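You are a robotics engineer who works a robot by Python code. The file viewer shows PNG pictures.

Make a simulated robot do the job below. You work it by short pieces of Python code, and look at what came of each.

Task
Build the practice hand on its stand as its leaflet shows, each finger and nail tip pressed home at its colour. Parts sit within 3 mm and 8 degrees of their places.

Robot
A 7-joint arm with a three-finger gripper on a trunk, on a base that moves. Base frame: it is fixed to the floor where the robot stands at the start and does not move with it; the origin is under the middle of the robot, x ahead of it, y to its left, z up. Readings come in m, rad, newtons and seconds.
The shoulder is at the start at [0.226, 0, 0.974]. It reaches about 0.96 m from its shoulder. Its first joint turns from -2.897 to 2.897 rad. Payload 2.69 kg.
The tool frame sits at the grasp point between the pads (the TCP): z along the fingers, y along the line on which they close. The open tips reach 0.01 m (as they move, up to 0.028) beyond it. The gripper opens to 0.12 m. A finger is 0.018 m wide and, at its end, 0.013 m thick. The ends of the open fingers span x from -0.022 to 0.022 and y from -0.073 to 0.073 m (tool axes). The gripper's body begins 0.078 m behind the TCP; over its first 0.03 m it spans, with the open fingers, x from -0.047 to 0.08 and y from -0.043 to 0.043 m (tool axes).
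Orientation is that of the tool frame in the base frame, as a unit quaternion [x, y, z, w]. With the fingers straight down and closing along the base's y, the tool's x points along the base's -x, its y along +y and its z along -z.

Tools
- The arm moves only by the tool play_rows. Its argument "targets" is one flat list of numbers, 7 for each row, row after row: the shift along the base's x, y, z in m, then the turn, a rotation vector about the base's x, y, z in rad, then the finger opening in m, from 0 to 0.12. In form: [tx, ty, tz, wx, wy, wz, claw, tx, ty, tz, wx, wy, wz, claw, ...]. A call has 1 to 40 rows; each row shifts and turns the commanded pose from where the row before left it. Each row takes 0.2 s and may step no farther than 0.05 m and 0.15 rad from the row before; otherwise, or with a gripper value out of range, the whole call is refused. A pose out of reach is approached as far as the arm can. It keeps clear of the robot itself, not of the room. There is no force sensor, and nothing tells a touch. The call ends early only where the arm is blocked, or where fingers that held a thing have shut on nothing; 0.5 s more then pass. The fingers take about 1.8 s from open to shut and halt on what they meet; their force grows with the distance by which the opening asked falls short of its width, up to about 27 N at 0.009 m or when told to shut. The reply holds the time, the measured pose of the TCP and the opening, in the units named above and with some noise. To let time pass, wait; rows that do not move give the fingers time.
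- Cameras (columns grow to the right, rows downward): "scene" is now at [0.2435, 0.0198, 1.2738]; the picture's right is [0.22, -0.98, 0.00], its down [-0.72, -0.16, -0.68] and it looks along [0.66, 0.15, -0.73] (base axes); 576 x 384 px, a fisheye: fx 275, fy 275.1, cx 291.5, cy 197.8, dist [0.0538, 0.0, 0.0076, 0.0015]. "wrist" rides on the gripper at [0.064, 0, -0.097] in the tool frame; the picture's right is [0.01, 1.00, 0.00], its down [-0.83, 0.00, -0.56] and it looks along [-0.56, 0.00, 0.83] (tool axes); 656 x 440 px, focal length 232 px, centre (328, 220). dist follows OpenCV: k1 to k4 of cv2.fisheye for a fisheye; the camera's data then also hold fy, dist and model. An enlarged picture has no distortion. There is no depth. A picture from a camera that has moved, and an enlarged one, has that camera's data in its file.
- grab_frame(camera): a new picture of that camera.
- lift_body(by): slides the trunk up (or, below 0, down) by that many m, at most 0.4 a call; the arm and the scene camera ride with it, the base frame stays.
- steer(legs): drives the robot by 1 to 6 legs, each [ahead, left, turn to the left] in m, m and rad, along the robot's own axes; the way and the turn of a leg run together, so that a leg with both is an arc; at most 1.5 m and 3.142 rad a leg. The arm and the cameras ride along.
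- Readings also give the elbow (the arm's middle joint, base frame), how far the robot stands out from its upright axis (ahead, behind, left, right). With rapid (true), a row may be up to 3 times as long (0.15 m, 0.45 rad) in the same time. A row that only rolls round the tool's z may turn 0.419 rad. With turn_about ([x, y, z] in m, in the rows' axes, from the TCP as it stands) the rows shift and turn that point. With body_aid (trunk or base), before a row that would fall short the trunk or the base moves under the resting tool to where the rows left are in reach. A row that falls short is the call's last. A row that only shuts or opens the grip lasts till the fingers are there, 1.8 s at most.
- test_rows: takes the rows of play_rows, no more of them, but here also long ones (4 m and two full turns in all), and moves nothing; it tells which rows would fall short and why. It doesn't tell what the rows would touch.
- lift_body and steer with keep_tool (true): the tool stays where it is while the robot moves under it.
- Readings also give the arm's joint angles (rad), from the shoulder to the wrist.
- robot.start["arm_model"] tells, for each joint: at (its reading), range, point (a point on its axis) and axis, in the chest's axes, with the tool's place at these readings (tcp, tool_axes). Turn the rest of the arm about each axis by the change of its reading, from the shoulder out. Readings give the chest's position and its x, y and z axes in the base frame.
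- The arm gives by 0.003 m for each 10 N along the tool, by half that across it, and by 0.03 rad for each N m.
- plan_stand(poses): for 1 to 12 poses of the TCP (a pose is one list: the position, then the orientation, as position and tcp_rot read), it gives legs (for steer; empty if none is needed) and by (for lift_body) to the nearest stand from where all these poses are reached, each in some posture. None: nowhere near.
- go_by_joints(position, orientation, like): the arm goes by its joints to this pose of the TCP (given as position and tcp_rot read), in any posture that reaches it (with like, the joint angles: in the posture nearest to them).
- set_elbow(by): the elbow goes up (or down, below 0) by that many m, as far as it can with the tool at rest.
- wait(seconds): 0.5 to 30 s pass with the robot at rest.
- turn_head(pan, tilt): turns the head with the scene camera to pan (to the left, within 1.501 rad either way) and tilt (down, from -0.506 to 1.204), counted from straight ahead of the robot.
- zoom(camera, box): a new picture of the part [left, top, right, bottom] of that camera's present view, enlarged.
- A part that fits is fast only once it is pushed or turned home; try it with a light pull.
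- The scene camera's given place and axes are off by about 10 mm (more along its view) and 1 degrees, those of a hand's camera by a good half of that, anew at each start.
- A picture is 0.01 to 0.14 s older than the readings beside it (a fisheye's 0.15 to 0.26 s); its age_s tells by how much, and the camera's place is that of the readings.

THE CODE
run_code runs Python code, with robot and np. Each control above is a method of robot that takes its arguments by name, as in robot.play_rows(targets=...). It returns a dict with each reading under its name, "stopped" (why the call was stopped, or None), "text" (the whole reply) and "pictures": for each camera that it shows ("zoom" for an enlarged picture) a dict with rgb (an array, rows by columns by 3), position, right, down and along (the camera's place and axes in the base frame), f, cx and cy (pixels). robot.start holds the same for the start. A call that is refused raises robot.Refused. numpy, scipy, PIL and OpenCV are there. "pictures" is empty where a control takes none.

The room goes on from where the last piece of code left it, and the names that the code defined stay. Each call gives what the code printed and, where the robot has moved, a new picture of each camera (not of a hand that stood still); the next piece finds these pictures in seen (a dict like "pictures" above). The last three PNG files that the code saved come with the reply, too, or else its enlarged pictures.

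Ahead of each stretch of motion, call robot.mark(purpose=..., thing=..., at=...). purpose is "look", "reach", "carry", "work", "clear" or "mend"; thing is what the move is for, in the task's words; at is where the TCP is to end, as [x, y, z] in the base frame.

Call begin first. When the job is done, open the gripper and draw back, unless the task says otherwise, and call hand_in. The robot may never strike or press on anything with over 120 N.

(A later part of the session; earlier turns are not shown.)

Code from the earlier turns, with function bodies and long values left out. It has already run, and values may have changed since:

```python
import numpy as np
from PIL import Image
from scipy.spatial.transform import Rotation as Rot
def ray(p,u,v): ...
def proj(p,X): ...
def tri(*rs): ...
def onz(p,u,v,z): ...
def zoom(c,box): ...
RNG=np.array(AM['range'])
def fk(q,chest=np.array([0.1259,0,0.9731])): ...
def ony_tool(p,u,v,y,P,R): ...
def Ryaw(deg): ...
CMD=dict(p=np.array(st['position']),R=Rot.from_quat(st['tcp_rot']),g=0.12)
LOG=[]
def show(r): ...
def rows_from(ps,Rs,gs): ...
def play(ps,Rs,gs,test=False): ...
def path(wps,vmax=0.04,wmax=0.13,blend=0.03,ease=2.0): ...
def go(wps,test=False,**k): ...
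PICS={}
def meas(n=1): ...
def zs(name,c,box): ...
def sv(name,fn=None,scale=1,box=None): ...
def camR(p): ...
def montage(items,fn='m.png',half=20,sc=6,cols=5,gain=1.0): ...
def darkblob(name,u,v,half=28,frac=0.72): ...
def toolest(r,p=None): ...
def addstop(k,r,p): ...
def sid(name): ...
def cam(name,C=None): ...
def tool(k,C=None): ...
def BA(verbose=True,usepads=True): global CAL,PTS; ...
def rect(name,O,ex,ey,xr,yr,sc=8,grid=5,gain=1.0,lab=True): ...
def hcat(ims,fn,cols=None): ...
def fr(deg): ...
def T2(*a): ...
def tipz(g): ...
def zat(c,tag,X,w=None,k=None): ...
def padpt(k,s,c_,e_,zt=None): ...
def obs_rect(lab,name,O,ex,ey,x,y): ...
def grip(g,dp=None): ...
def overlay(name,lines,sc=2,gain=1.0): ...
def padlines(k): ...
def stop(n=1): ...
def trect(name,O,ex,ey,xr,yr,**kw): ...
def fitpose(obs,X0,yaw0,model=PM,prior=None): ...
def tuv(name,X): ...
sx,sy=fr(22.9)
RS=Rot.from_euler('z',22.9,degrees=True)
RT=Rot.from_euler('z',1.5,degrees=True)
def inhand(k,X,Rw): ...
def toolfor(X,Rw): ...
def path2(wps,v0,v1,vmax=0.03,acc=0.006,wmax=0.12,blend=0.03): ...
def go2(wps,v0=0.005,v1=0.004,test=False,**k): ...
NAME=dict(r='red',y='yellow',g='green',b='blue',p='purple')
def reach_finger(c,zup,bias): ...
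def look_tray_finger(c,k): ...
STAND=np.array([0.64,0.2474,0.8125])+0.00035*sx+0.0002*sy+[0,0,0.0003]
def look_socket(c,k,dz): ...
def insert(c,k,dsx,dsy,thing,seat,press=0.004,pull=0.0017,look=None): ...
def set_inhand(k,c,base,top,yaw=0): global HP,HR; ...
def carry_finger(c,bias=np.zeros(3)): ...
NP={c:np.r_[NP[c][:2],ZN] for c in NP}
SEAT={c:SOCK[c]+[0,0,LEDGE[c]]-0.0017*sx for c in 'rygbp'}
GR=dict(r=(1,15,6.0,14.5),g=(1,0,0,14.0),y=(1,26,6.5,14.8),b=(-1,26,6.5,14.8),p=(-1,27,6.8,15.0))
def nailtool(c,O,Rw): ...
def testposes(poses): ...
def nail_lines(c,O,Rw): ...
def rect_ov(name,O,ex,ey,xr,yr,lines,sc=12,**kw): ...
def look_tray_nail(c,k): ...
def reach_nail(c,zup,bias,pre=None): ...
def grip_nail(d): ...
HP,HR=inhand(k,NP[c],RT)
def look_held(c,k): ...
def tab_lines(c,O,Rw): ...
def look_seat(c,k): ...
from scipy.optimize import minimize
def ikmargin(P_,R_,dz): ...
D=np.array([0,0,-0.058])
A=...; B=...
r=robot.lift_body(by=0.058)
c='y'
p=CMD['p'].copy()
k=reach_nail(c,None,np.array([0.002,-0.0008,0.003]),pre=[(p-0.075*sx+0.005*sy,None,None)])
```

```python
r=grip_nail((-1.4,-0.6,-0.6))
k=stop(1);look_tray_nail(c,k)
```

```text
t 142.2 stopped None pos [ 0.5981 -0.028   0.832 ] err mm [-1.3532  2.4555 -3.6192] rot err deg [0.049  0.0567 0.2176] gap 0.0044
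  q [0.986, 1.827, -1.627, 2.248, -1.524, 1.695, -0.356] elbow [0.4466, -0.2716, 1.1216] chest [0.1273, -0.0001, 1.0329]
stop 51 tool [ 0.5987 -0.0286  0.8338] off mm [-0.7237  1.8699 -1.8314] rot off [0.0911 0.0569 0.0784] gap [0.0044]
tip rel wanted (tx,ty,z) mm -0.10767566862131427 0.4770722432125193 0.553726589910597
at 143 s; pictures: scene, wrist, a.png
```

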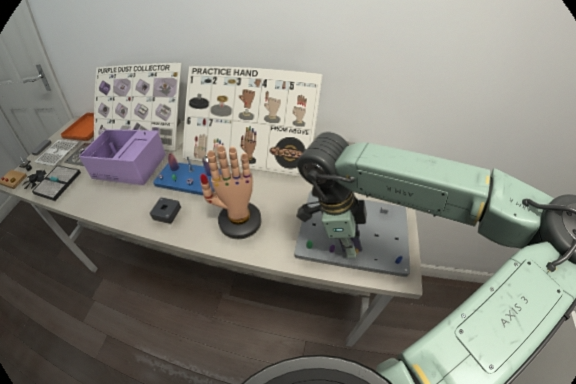

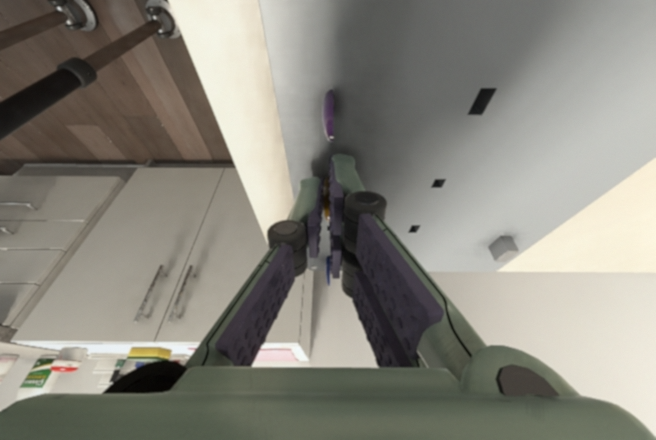

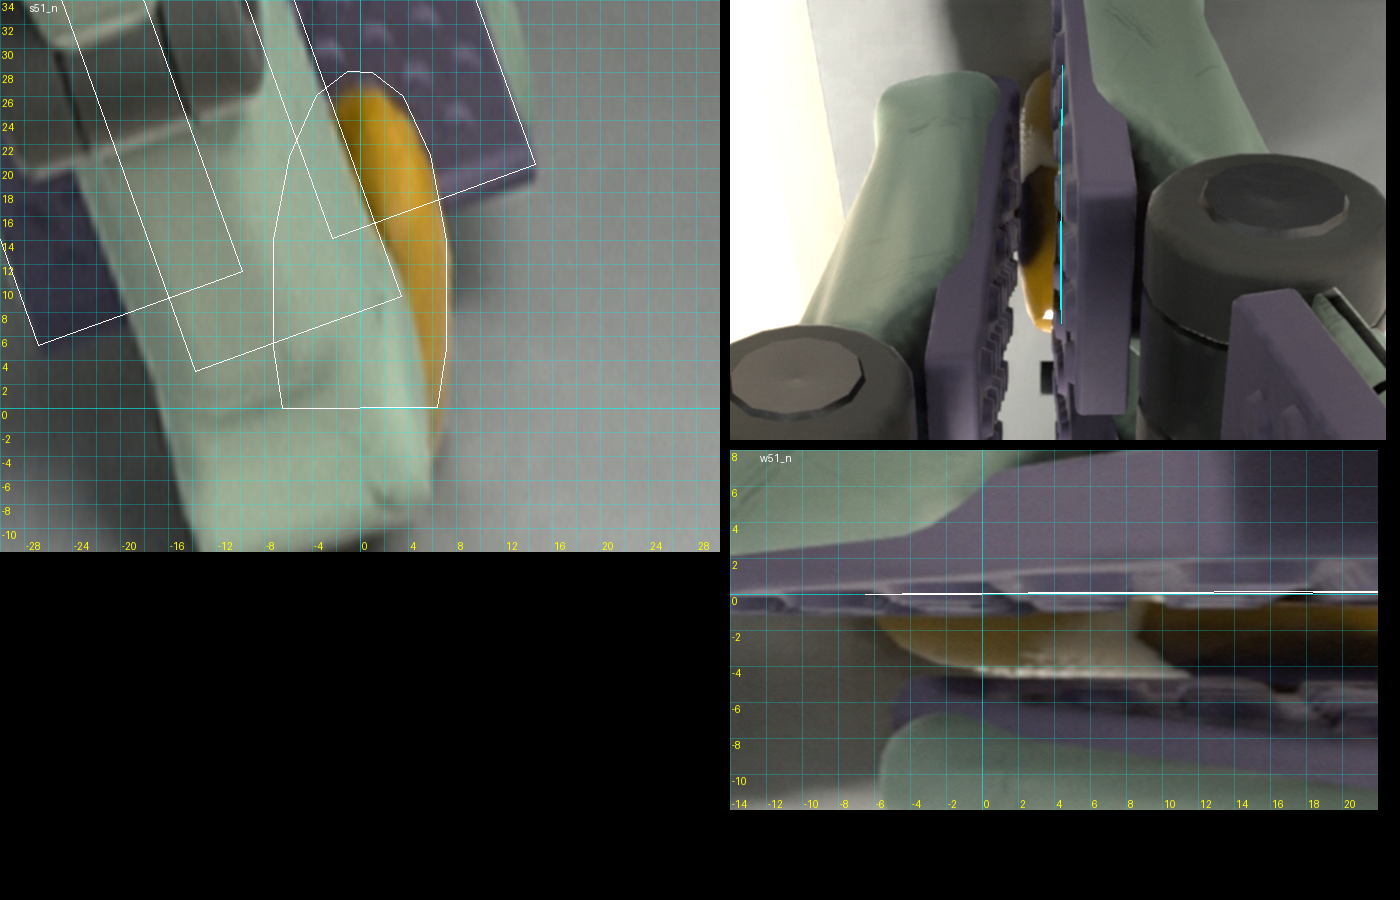

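```python
def carry_nail(c,k,bias):
    global HP,HR
    HP,HR=inhand(k,NP[c],RT);print(HP*1000);HP[1]=0.0023
    Pt,Rt=toolfor(SEAT[c],RS);Pb=Pt+bias;d=GR[c][0]
    w=[(CMD['p']+[0,0,0.06],None,None),(Pb-0.05*sx-0.035*sy+[0,0,0.018],Rt,None),(Pb-0.02*sx+0.002*d*sy+[0,0,0.018],None,None),(Pb-0.003*sx+[0,0,0.0098],None,None)]
    pl=path2(w,0.003,0.003,acc=0.004,vmax=0.027)
    t=play(*pl,test=True)
    assert 'every row is in reach' in t['text']
    robot.mark(purpose='carry',thing=NAME[c]+' nail tip',at=list(Pt))
    play(*pl)
    k=stop(1);look_seat(c,k);return k
k=carry_nail(c,k,np.array([0.0007,-0.0008,0.0008]))
```

```text
[-1.2244  2.6119 41.3746]
23 rows; every row is in reach
t 147.7 stopped None pos [0.6166 0.2926 1.0444] err mm [0.8591 3.9628 0.5125] rot err deg [-0.0335  0.1085 -0.3234] gap 0.0044
  q [0.082, 2.108, -1.489, 1.555, -1.189, 1.96, -0.487] elbow [0.5381, 0.0091, 1.2162] chest [0.1273, -0.0001, 1.0329]
stop 52 tool [0.6159 0.2918 1.0445] off mm [0.1618 3.1946 0.5987] rot off [-0.039   0.1177 -0.2987] gap [0.0044]
nail rel seat (sx,sy,z) mm -1.4368022131379348 1.8656747317640354 11.191318909831827 rot [ 0.0099  0.1236 -0.2987]
at 148 s; pictures: scene, wrist, a.png
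```

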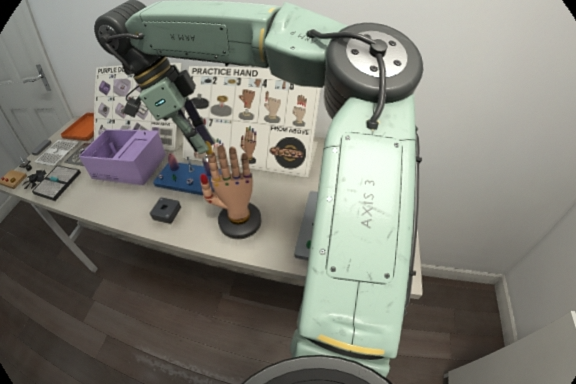

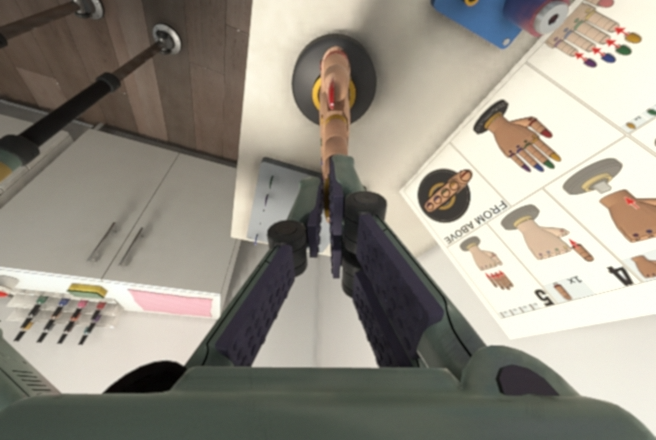

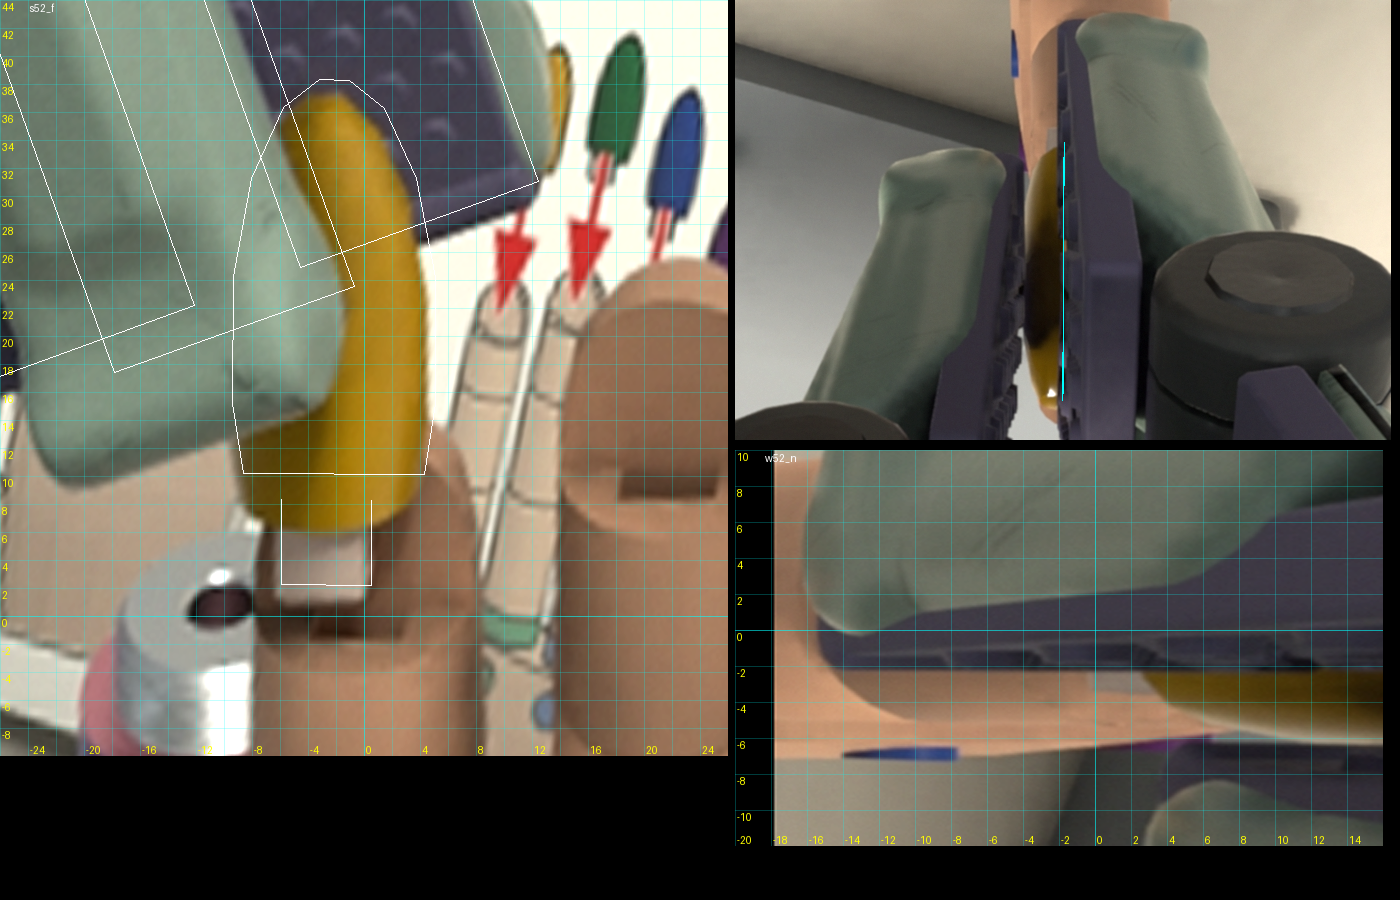

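```python
r=go([(CMD['p']+0.0021*sx-0.0023*sy-[0,0,0.0026],None,None)],vmax=0.0022,ease=0.5)
k=stop(1);look_seat(c,k)
```

```text
t 149.0 stopped None pos [0.6159 0.2879 1.0413] err mm [-2.6704  0.5643  0.0125] rot err deg [ 0.0911  0.2968 -0.3455] gap 0.0044
  q [0.093, 2.103, -1.489, 1.562, -1.194, 1.955, -0.49] elbow [0.5378, 0.0056, 1.2217] chest [0.1271, -0.0001, 1.0329]
stop 53 tool [0.617  0.288  1.0411] off mm [-1.539   0.6969 -0.1494] rot off [ 0.016   0.2261 -0.3087] gap [0.0044]
nail rel seat (sx,sy,z) mm -1.930748395925209 -2.011191584286688 7.815612973150365 rot [ 0.1027  0.2021 -0.3087]
at 149 s; pictures: scene, wrist, a.png
```

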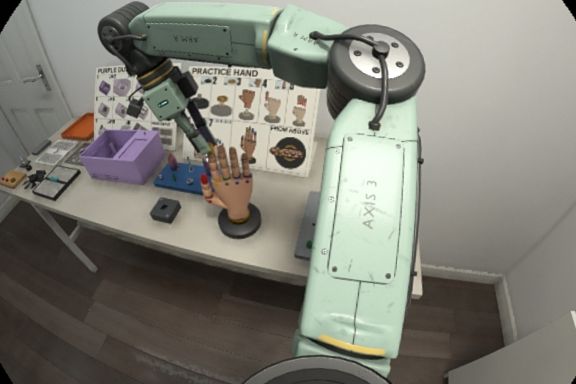

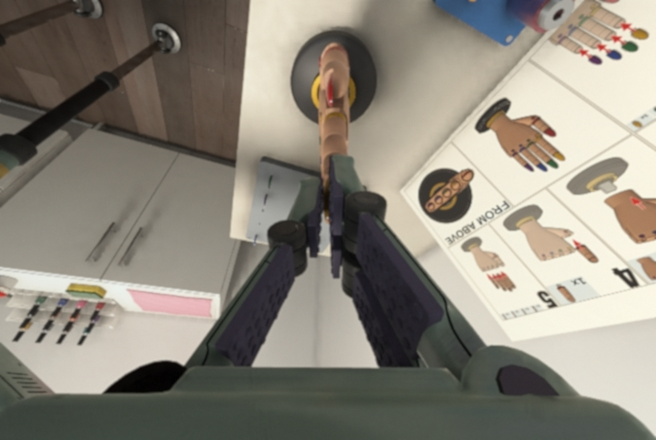

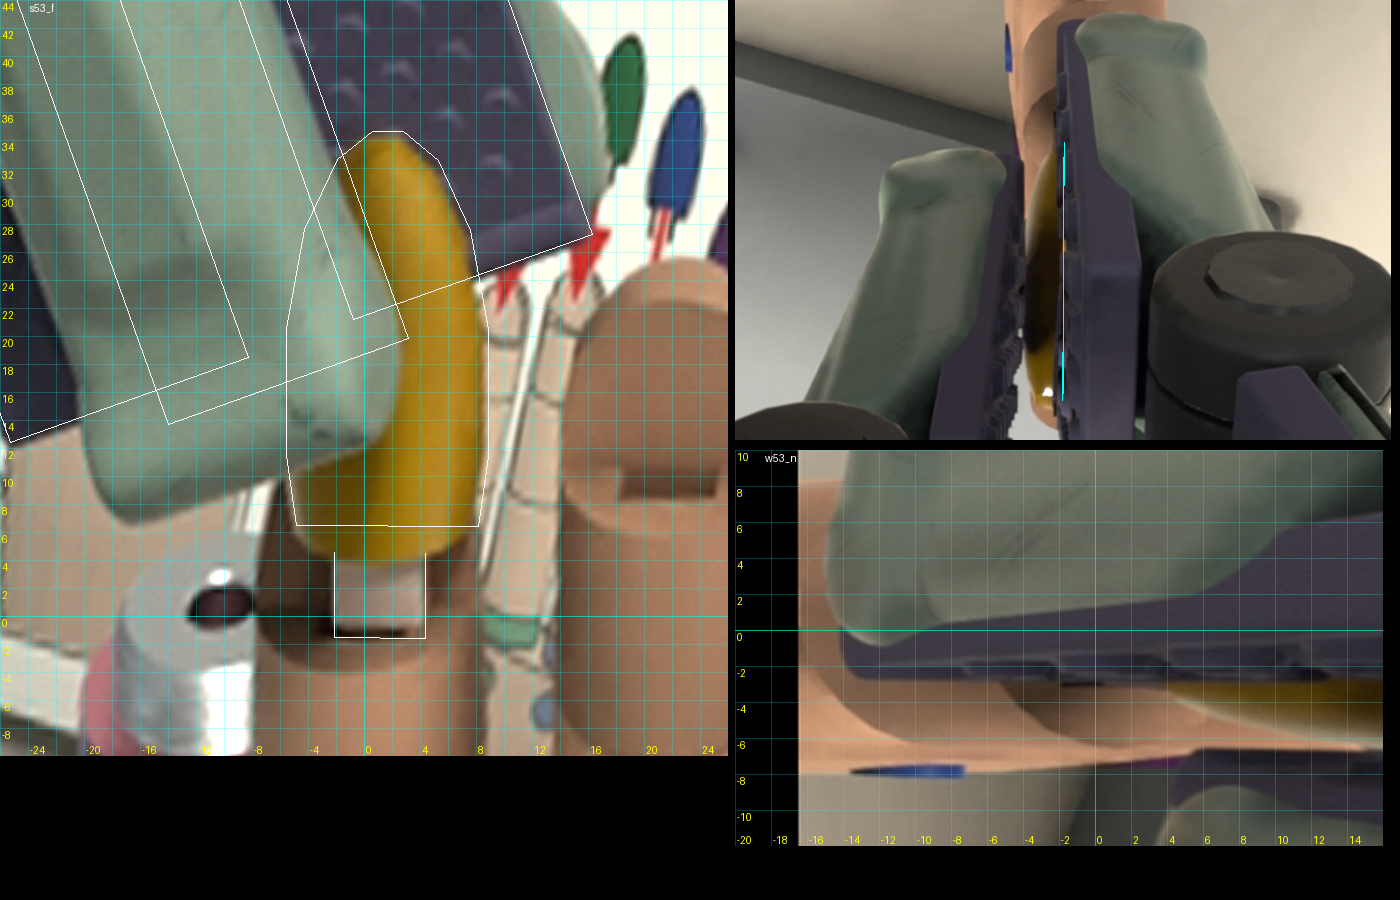

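```python
def enh(name,box,sc,g=0.6):
    a=PICS[name]['rgb'].astype(float)/255;a=(a**g*255).astype(np.uint8);im=Image.fromarray(a).crop(box);return im.resize((im.width*sc,im.height*sc),Image.BICUBIC)
hcat([enh(n,(260,80,370,430),3) for n in ['w47_n','w52_n','w53_n']],'a.png')
hcat([enh(n,(260,80,350,200),5) for n in ['w47_n','w52_n','w53_n']],'b.png')
```

```text
at 149 s; pictures: a.png, b.png
```

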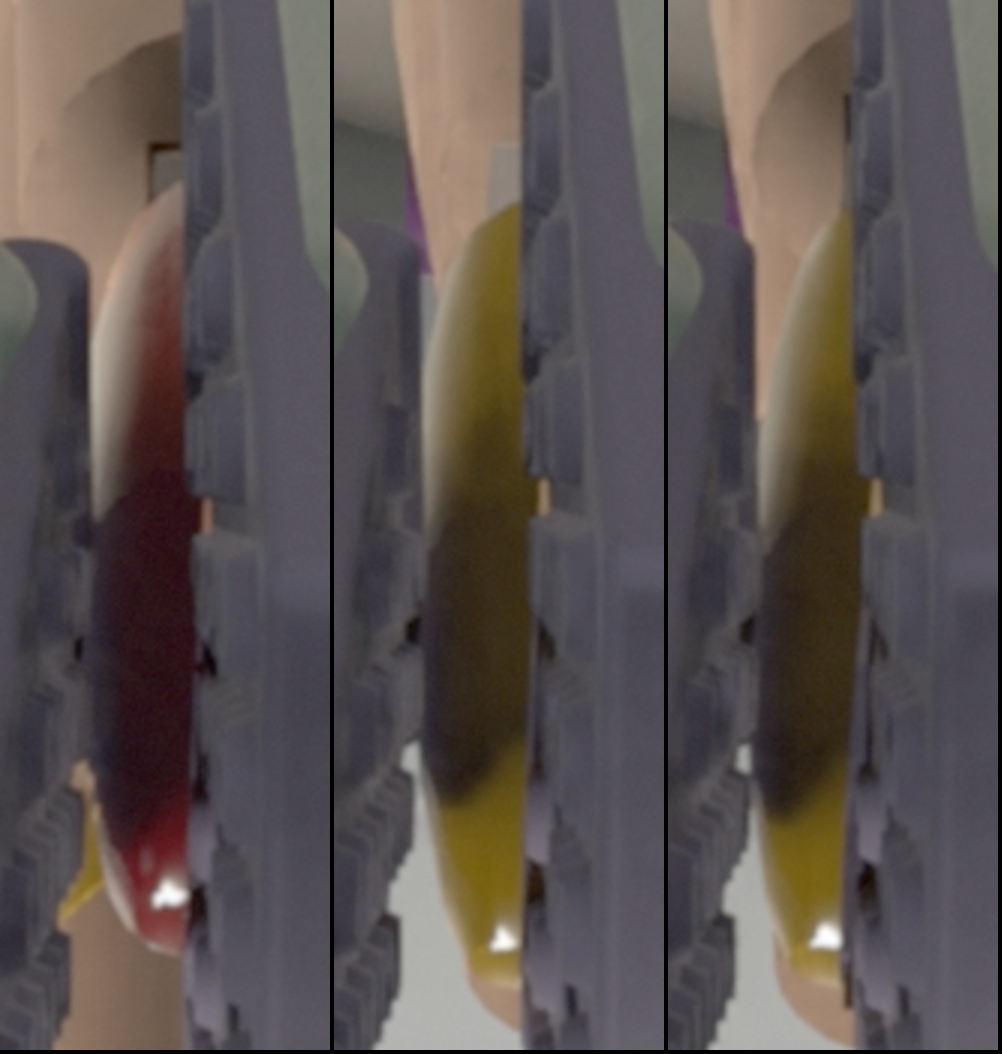

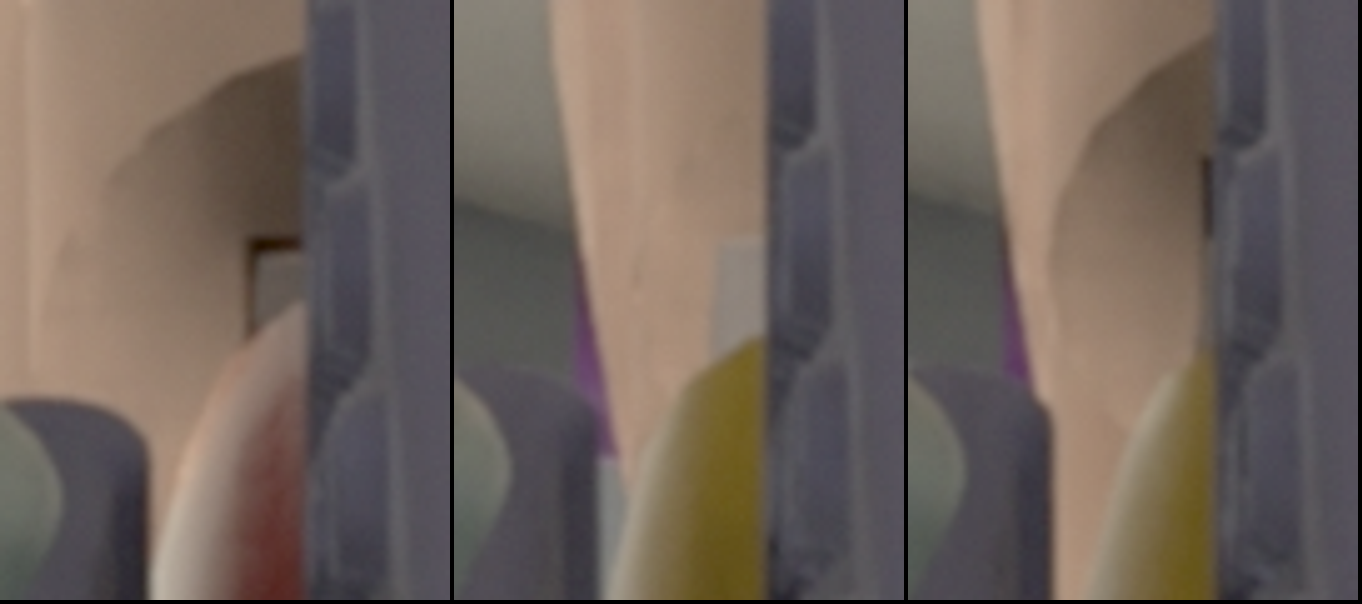

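```python
r=go([(CMD['p']+0.0002*sx+0.0012*sy-[0,0,0.0002],None,None)],vmax=0.001,ease=0.5)
k=stop(1);look_seat(c,k)
hcat([enh(n,(260,80,370,430),3) for n in ['w53_n',f'w{k}_n']],'b.png')
```

```text
t 150.0 stopped None pos [0.6178 0.2891 1.0409] err mm [-0.4877  0.5811 -0.1875] rot err deg [-0.0488  0.2538 -0.4447] gap 0.0044
  q [0.087, 2.103, -1.494, 1.559, -1.196, 1.957, -0.49] elbow [0.5374, 0.0081, 1.2183] chest [0.1271, -0.0003, 1.033]
stop 54 tool [0.6182 0.2891 1.041 ] off mm [-0.1082  0.572  -0.0737] rot off [-0.1292  0.2516 -0.3274] gap [0.0044]
nail rel seat (sx,sy,z) mm -0.5201651627743588 -1.5667869730731292 7.721348161539021 rot [-0.0211  0.282  -0.3274]
at 151 s; pictures: scene, wrist, a.png, b.png
```

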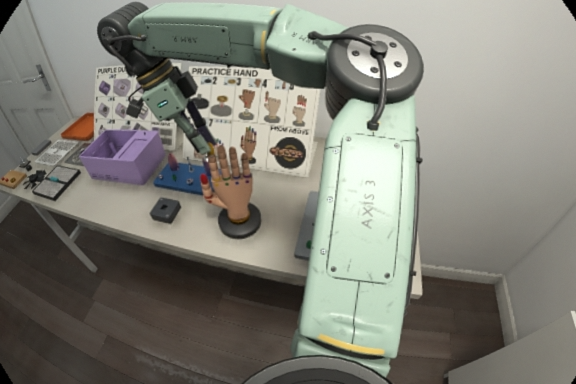

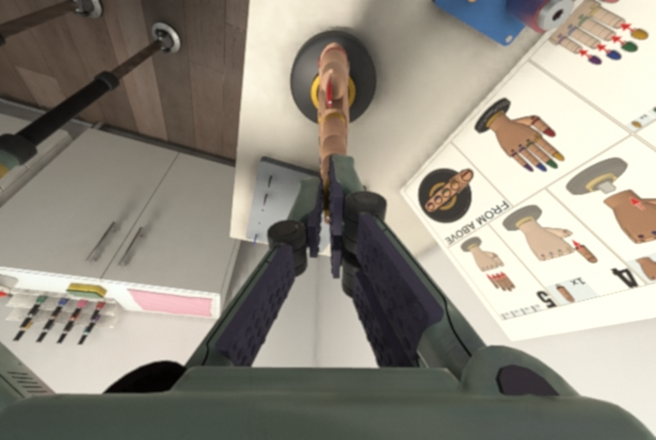

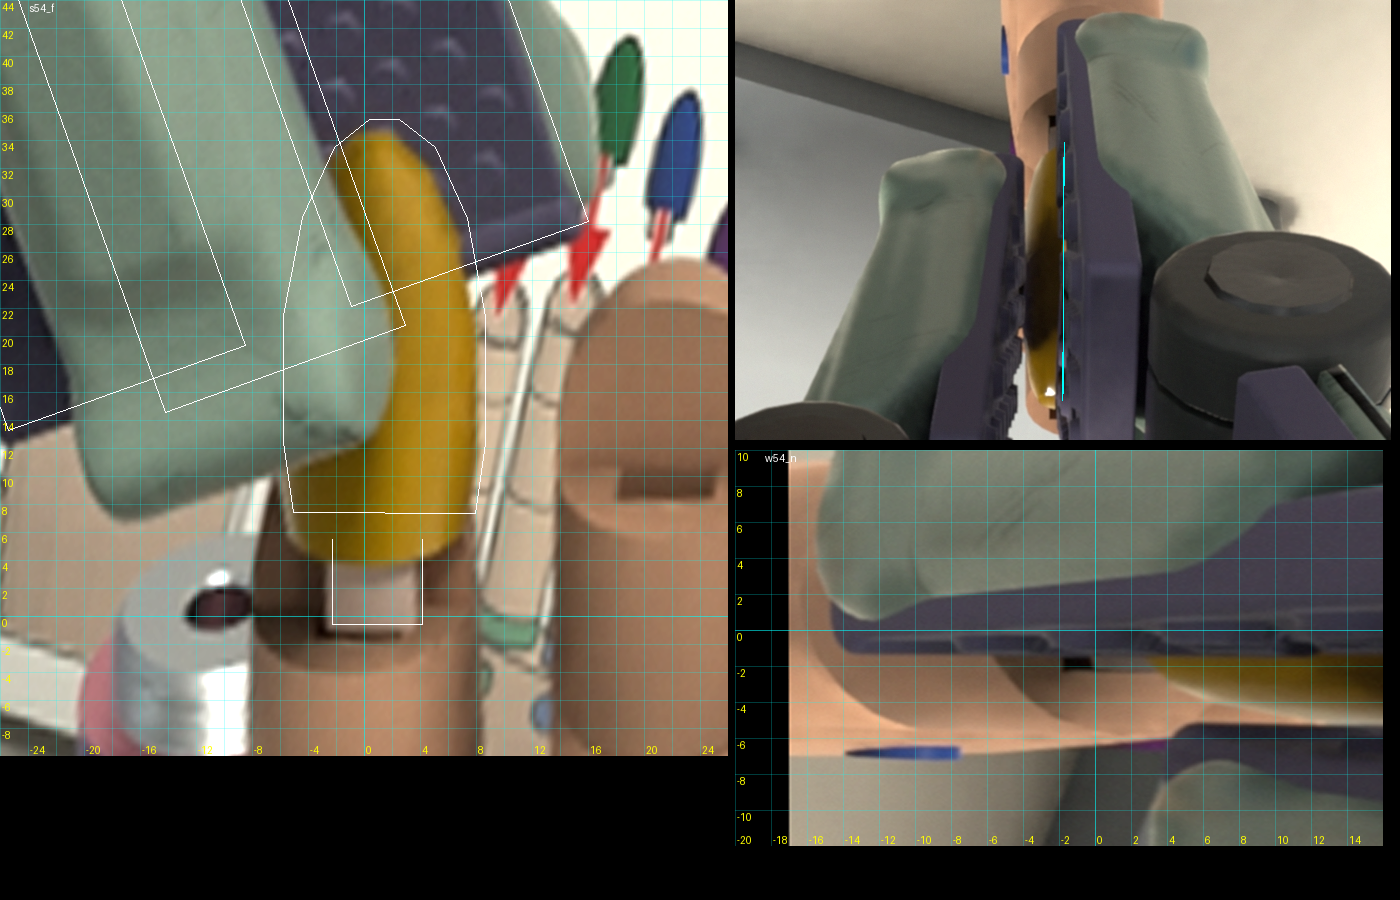

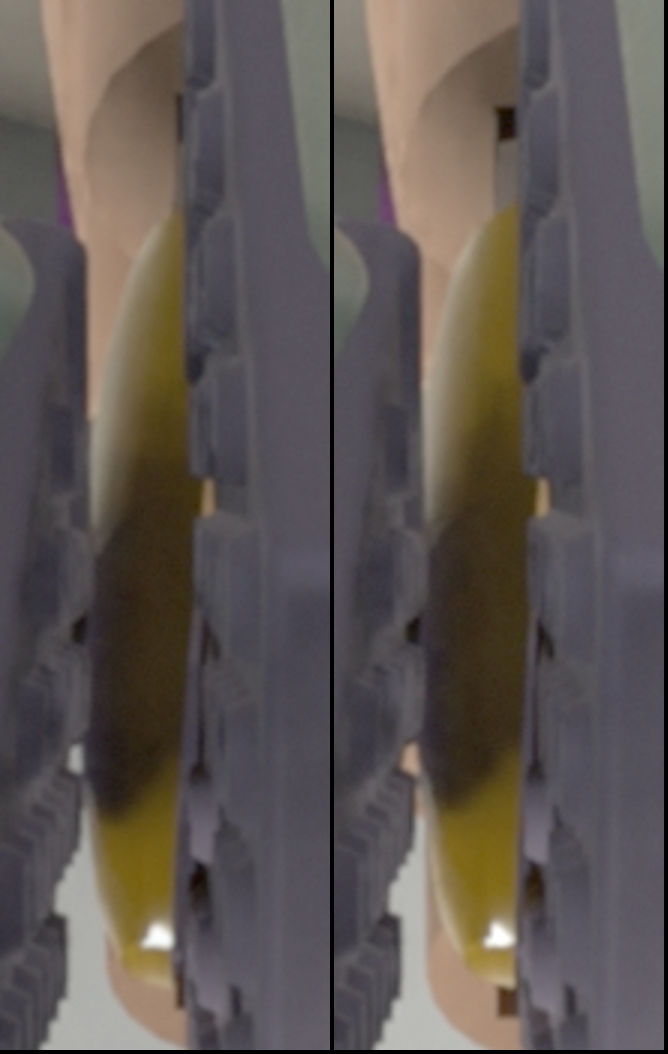

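```python
r=go([(CMD['p']+0.0001*sx+0.0010*sy-[0,0,0.0002],None,None)],vmax=0.001,ease=0.5)
k=stop(1);look_seat(c,k)
hcat([enh(n,(260,80,370,430),3) for n in ['w54_n',f'w{k}_n']],'b.png')
```

```text
t 151.3 stopped None pos [0.617  0.2894 1.0395] err mm [-0.9907 -0.079  -1.3875] rot err deg [ 0.0288  0.2026 -0.3344] gap 0.0044
  q [0.084, 2.103, -1.494, 1.559, -1.196, 1.955, -0.489] elbow [0.5364, 0.0076, 1.2191] chest [0.1272, -0.0002, 1.033]
stop 55 tool [0.6181 0.2898 1.0402] off mm [ 0.1271  0.3166 -0.7347] rot off [-0.0376  0.135  -0.2564] gap [0.0044]
nail rel seat (sx,sy,z) mm -0.1877777978547568 -0.8649563315459338 6.855139691940293 rot [ 0.0179  0.139  -0.2564]
at 152 s; pictures: scene, wrist, a.png, b.png
```

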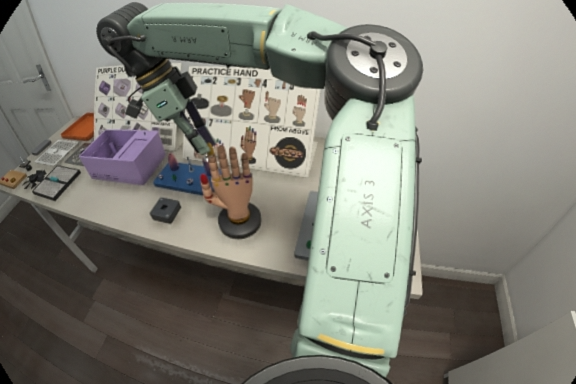

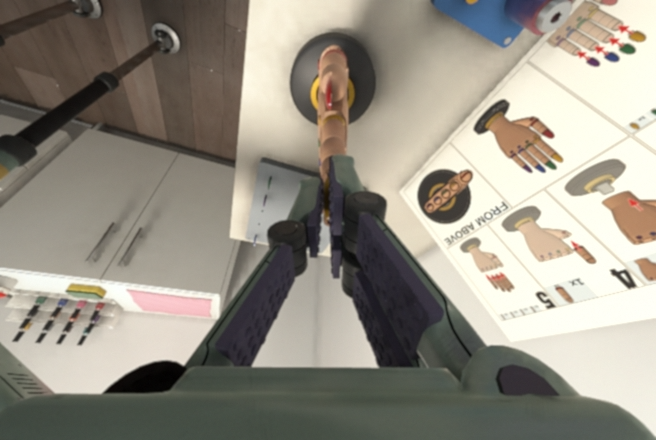

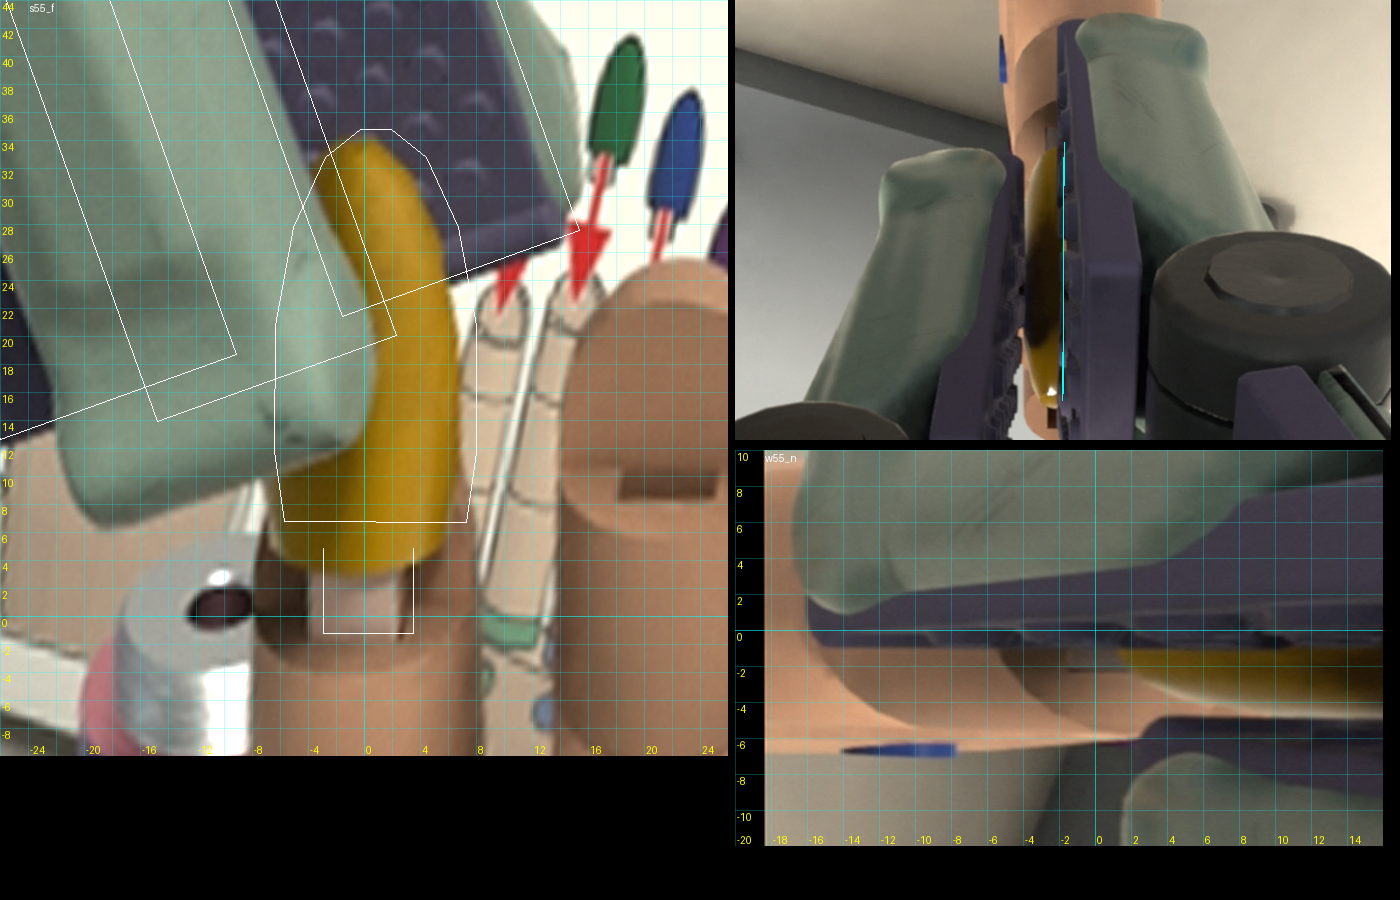

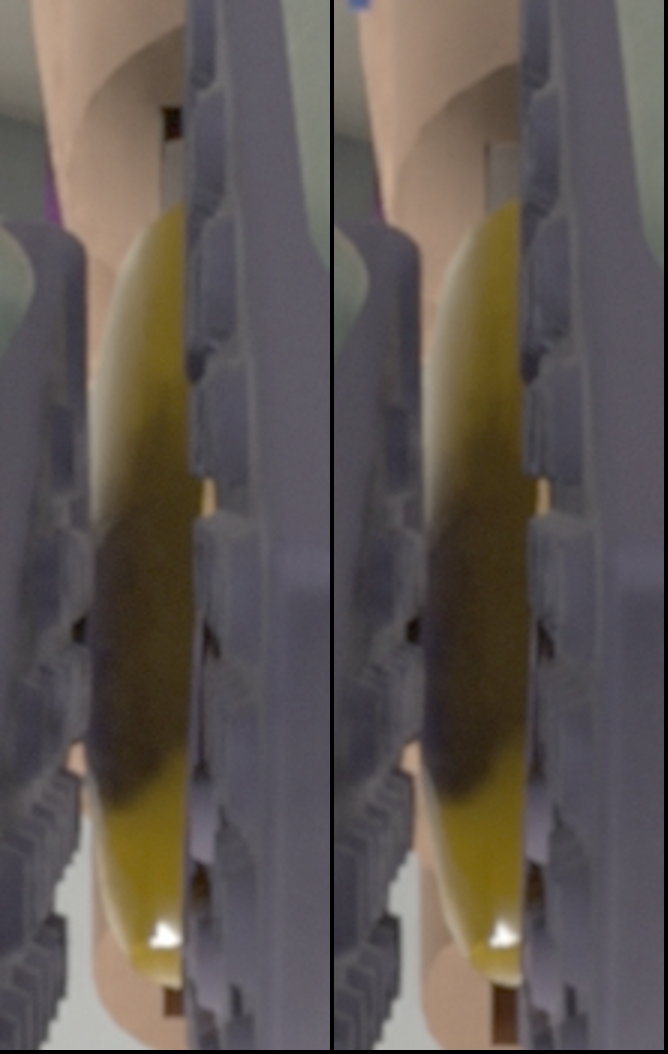

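```python
k=insert(c,k,0.0,0.0,'yellow nail tip',SEAT[c],press=0.0036,pull=0.0015);look_seat(c,k)
```

```text
t 152.9 stopped None pos [0.6174 0.2912 1.0321] err mm [-0.5907  1.721   1.6676] rot err deg [-0.1221  0.1433 -0.4964] gap 0.0044
  q [0.082, 2.094, -1.503, 1.566, -1.203, 1.946, -0.483] elbow [0.5412, 0.0108, 1.2161] chest [0.1259, -0.0016, 1.0319]
stop 56 tool [0.6176 0.2904 1.0332] off mm [-0.4023  0.9657  2.736 ] rot off [-0.2053  0.0889 -0.3691] gap [0.0044]
pressed: height over seat mm -0.08405607277184313
t 154.2 stopped None pos [0.6179 0.2912 1.0323] err mm [-0.0907  1.721  -3.1031] rot err deg [-0.1594  0.3272 -0.3673] gap 0.0044
  q [0.084, 2.094, -1.501, 1.564, -1.199, 1.948, -0.485] elbow [0.5379, 0.0101, 1.2152] chest [0.1263, 0.0001, 1.0316]
stop 57 tool [0.6182 0.2905 1.0335] off mm [ 0.2087  1.0107 -1.8816] rot off [-0.0389  0.3888 -0.3068] gap [0.0044]
pulled: height over seat mm 0.18954941421278626
nail rel seat (sx,sy,z) mm -0.013218859177445768 -0.1932514569446623 0.18954941421278626 rot [ 0.1154  0.3733 -0.3068]
at 155 s; pictures: scene, wrist, b.png, a.png
```

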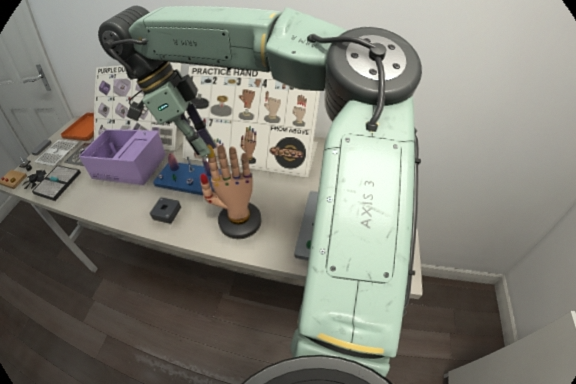

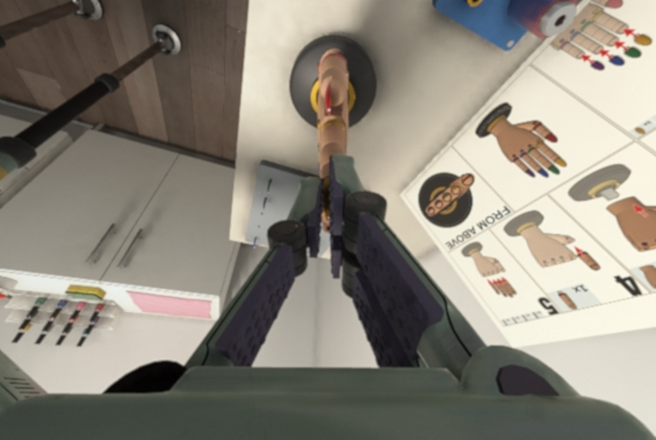

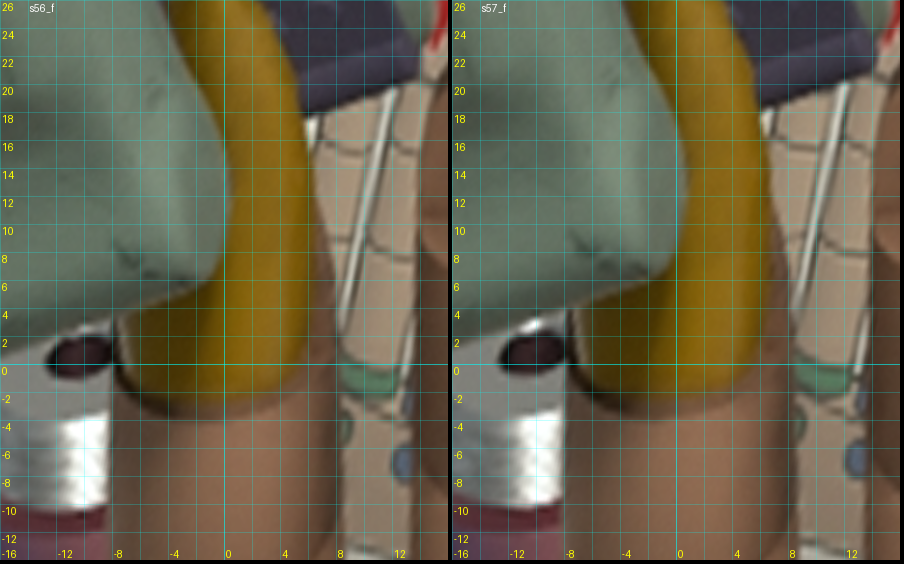

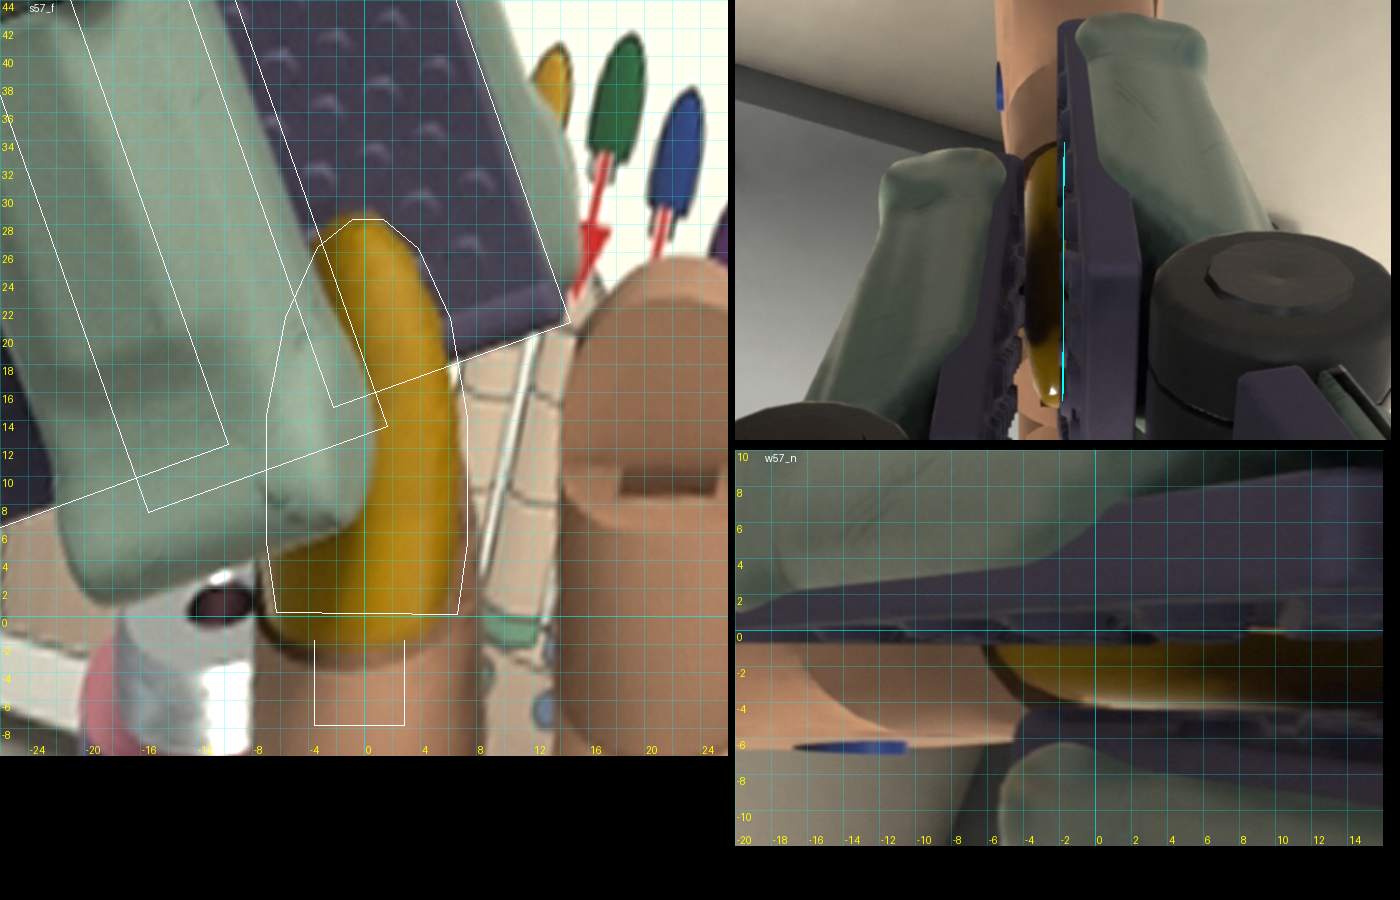

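```python
robot.mark(purpose='clear',thing='yellow nail tip',at=list(CMD['p']))
r=grip(0.018)
def reach_nail(c,bias,pre):
    Pt,Rt=nailtool(c,NP[c],RT);Pt=Pt+bias
    pl=path2(pre+[(Pt+[0,0,0.07],Rt,0.018),(Pt,None,None)],0.008,0.003,acc=0.006,vmax=0.034)
    t=play(*pl,test=True);assert 'every row is in reach' in t['text']
    robot.mark(purpose='reach',thing=NAME[c]+' nail tip',at=list(Pt))
    play(*pl)
    k=stop(1);look_tray_nail(c,k);return k
c='g';p=CMD['p'].copy()
Rm=RS*Rot.from_euler('x',-14,degrees=True)*Ryaw(-90);Rm2=RS*Rot.from_euler('x',-6,degrees=True)*Ryaw(-93)
k=reach_nail(c,np.array([0.0008,-0.001,0.002]),[(p+[0,0,0.04],Rm,None),(p-0.05*sx-0.04*sy+[0,0,0.035],Rm2,None)])
zat('scene','hand',STAND+[0,0.01,0.15],80);sv(f's{k}_hand')
```

```text
t 155.5 stopped None pos [0.6172 0.2911 1.0347] err mm [-0.7907  1.621  -0.7031] rot err deg [ 0.1547 -0.0161 -0.2905] gap 0.0178
  q [0.087, 2.096, -1.497, 1.569, -1.203, 1.944, -0.482] elbow [0.5396, 0.0063, 1.2158] chest [0.1263, 0.0001, 1.0318]
17 rows; every row is in reach
t 159.2 stopped None pos [0.5974 0.055  0.8374] err mm [-0.0597  1.8731 -0.5002] rot err deg [0.2436 0.0613 0.1385] gap 0.0178
  q [1.117, 1.524, -1.45, 2.25, -1.428, 1.487, -0.464] elbow [0.4169, -0.3079, 1.0202] chest [0.126, -0.0006, 1.0325]
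stop 58 tool [0.5975 0.0545 0.8377] off mm [-0.006   1.3383 -0.2367] rot off [ 0.1568 -0.0002  0.1072] gap [0.0178]
tip rel wanted (tx,ty,z) mm 0.7931284257718202 0.3893966819096102 1.7800392822480797
at 160 s; pictures: scene, wrist, a.png, s58_hand.png
```

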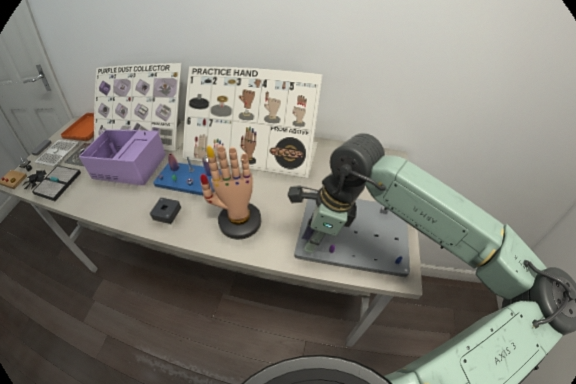

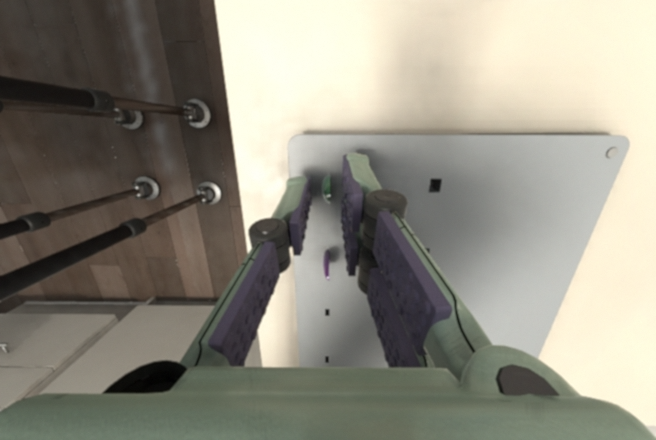

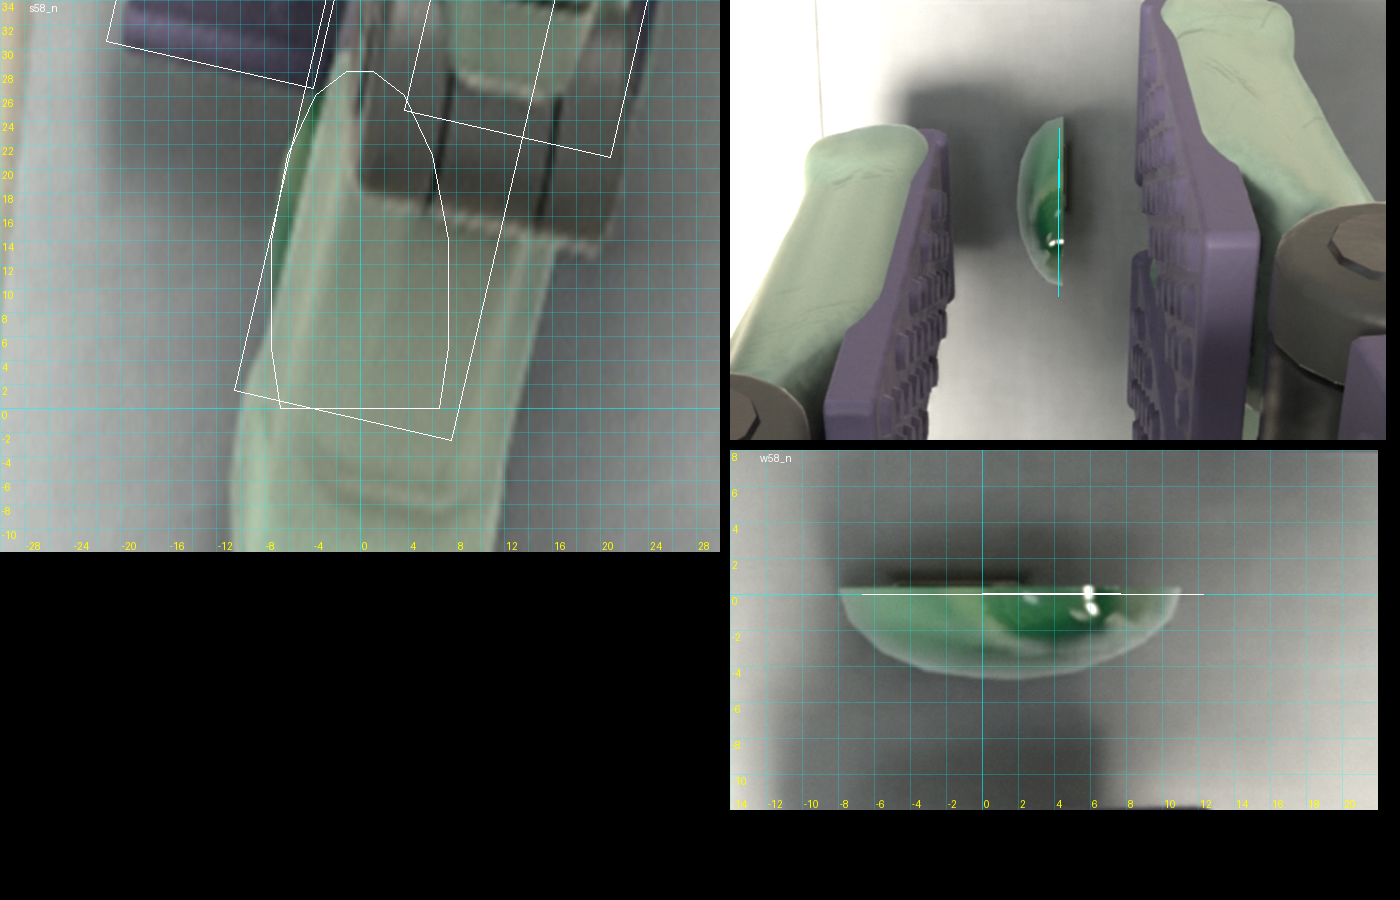

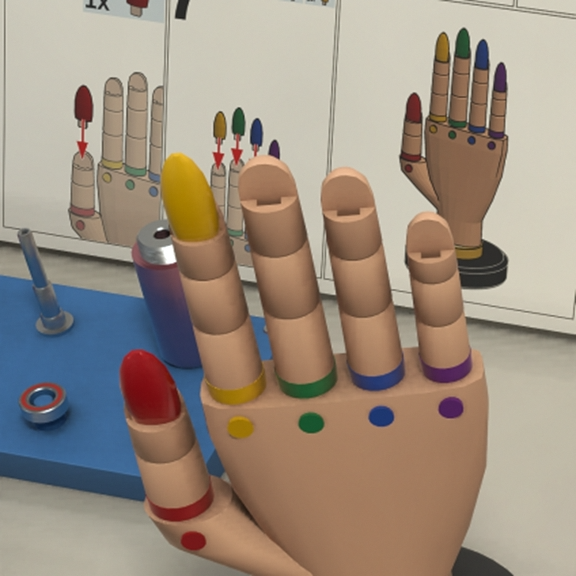

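```python
r=grip_nail((-0.3,0.85,-2.2))
k=stop(1);look_tray_nail(c,k)
```

```text
t 160.6 stopped None pos [0.5968 0.055  0.8343] err mm [-0.3376  1.0312 -1.4002] rot err deg [0.0826 0.0592 0.1387] gap 0.0045
  q [1.115, 1.522, -1.456, 2.251, -1.435, 1.484, -0.463] elbow [0.4154, -0.3097, 1.019] chest [0.126, -0.0006, 1.0325]
stop 59 tool [0.5973 0.0543 0.8347] off mm [ 0.1955  0.317  -0.997 ] rot off [ 0.141  -0.0246  0.1345] gap [0.0045]
tip rel wanted (tx,ty,z) mm 0.6758956090517637 0.20556057961546195 -1.182080765096006
at 161 s; pictures: scene, wrist, a.png
```

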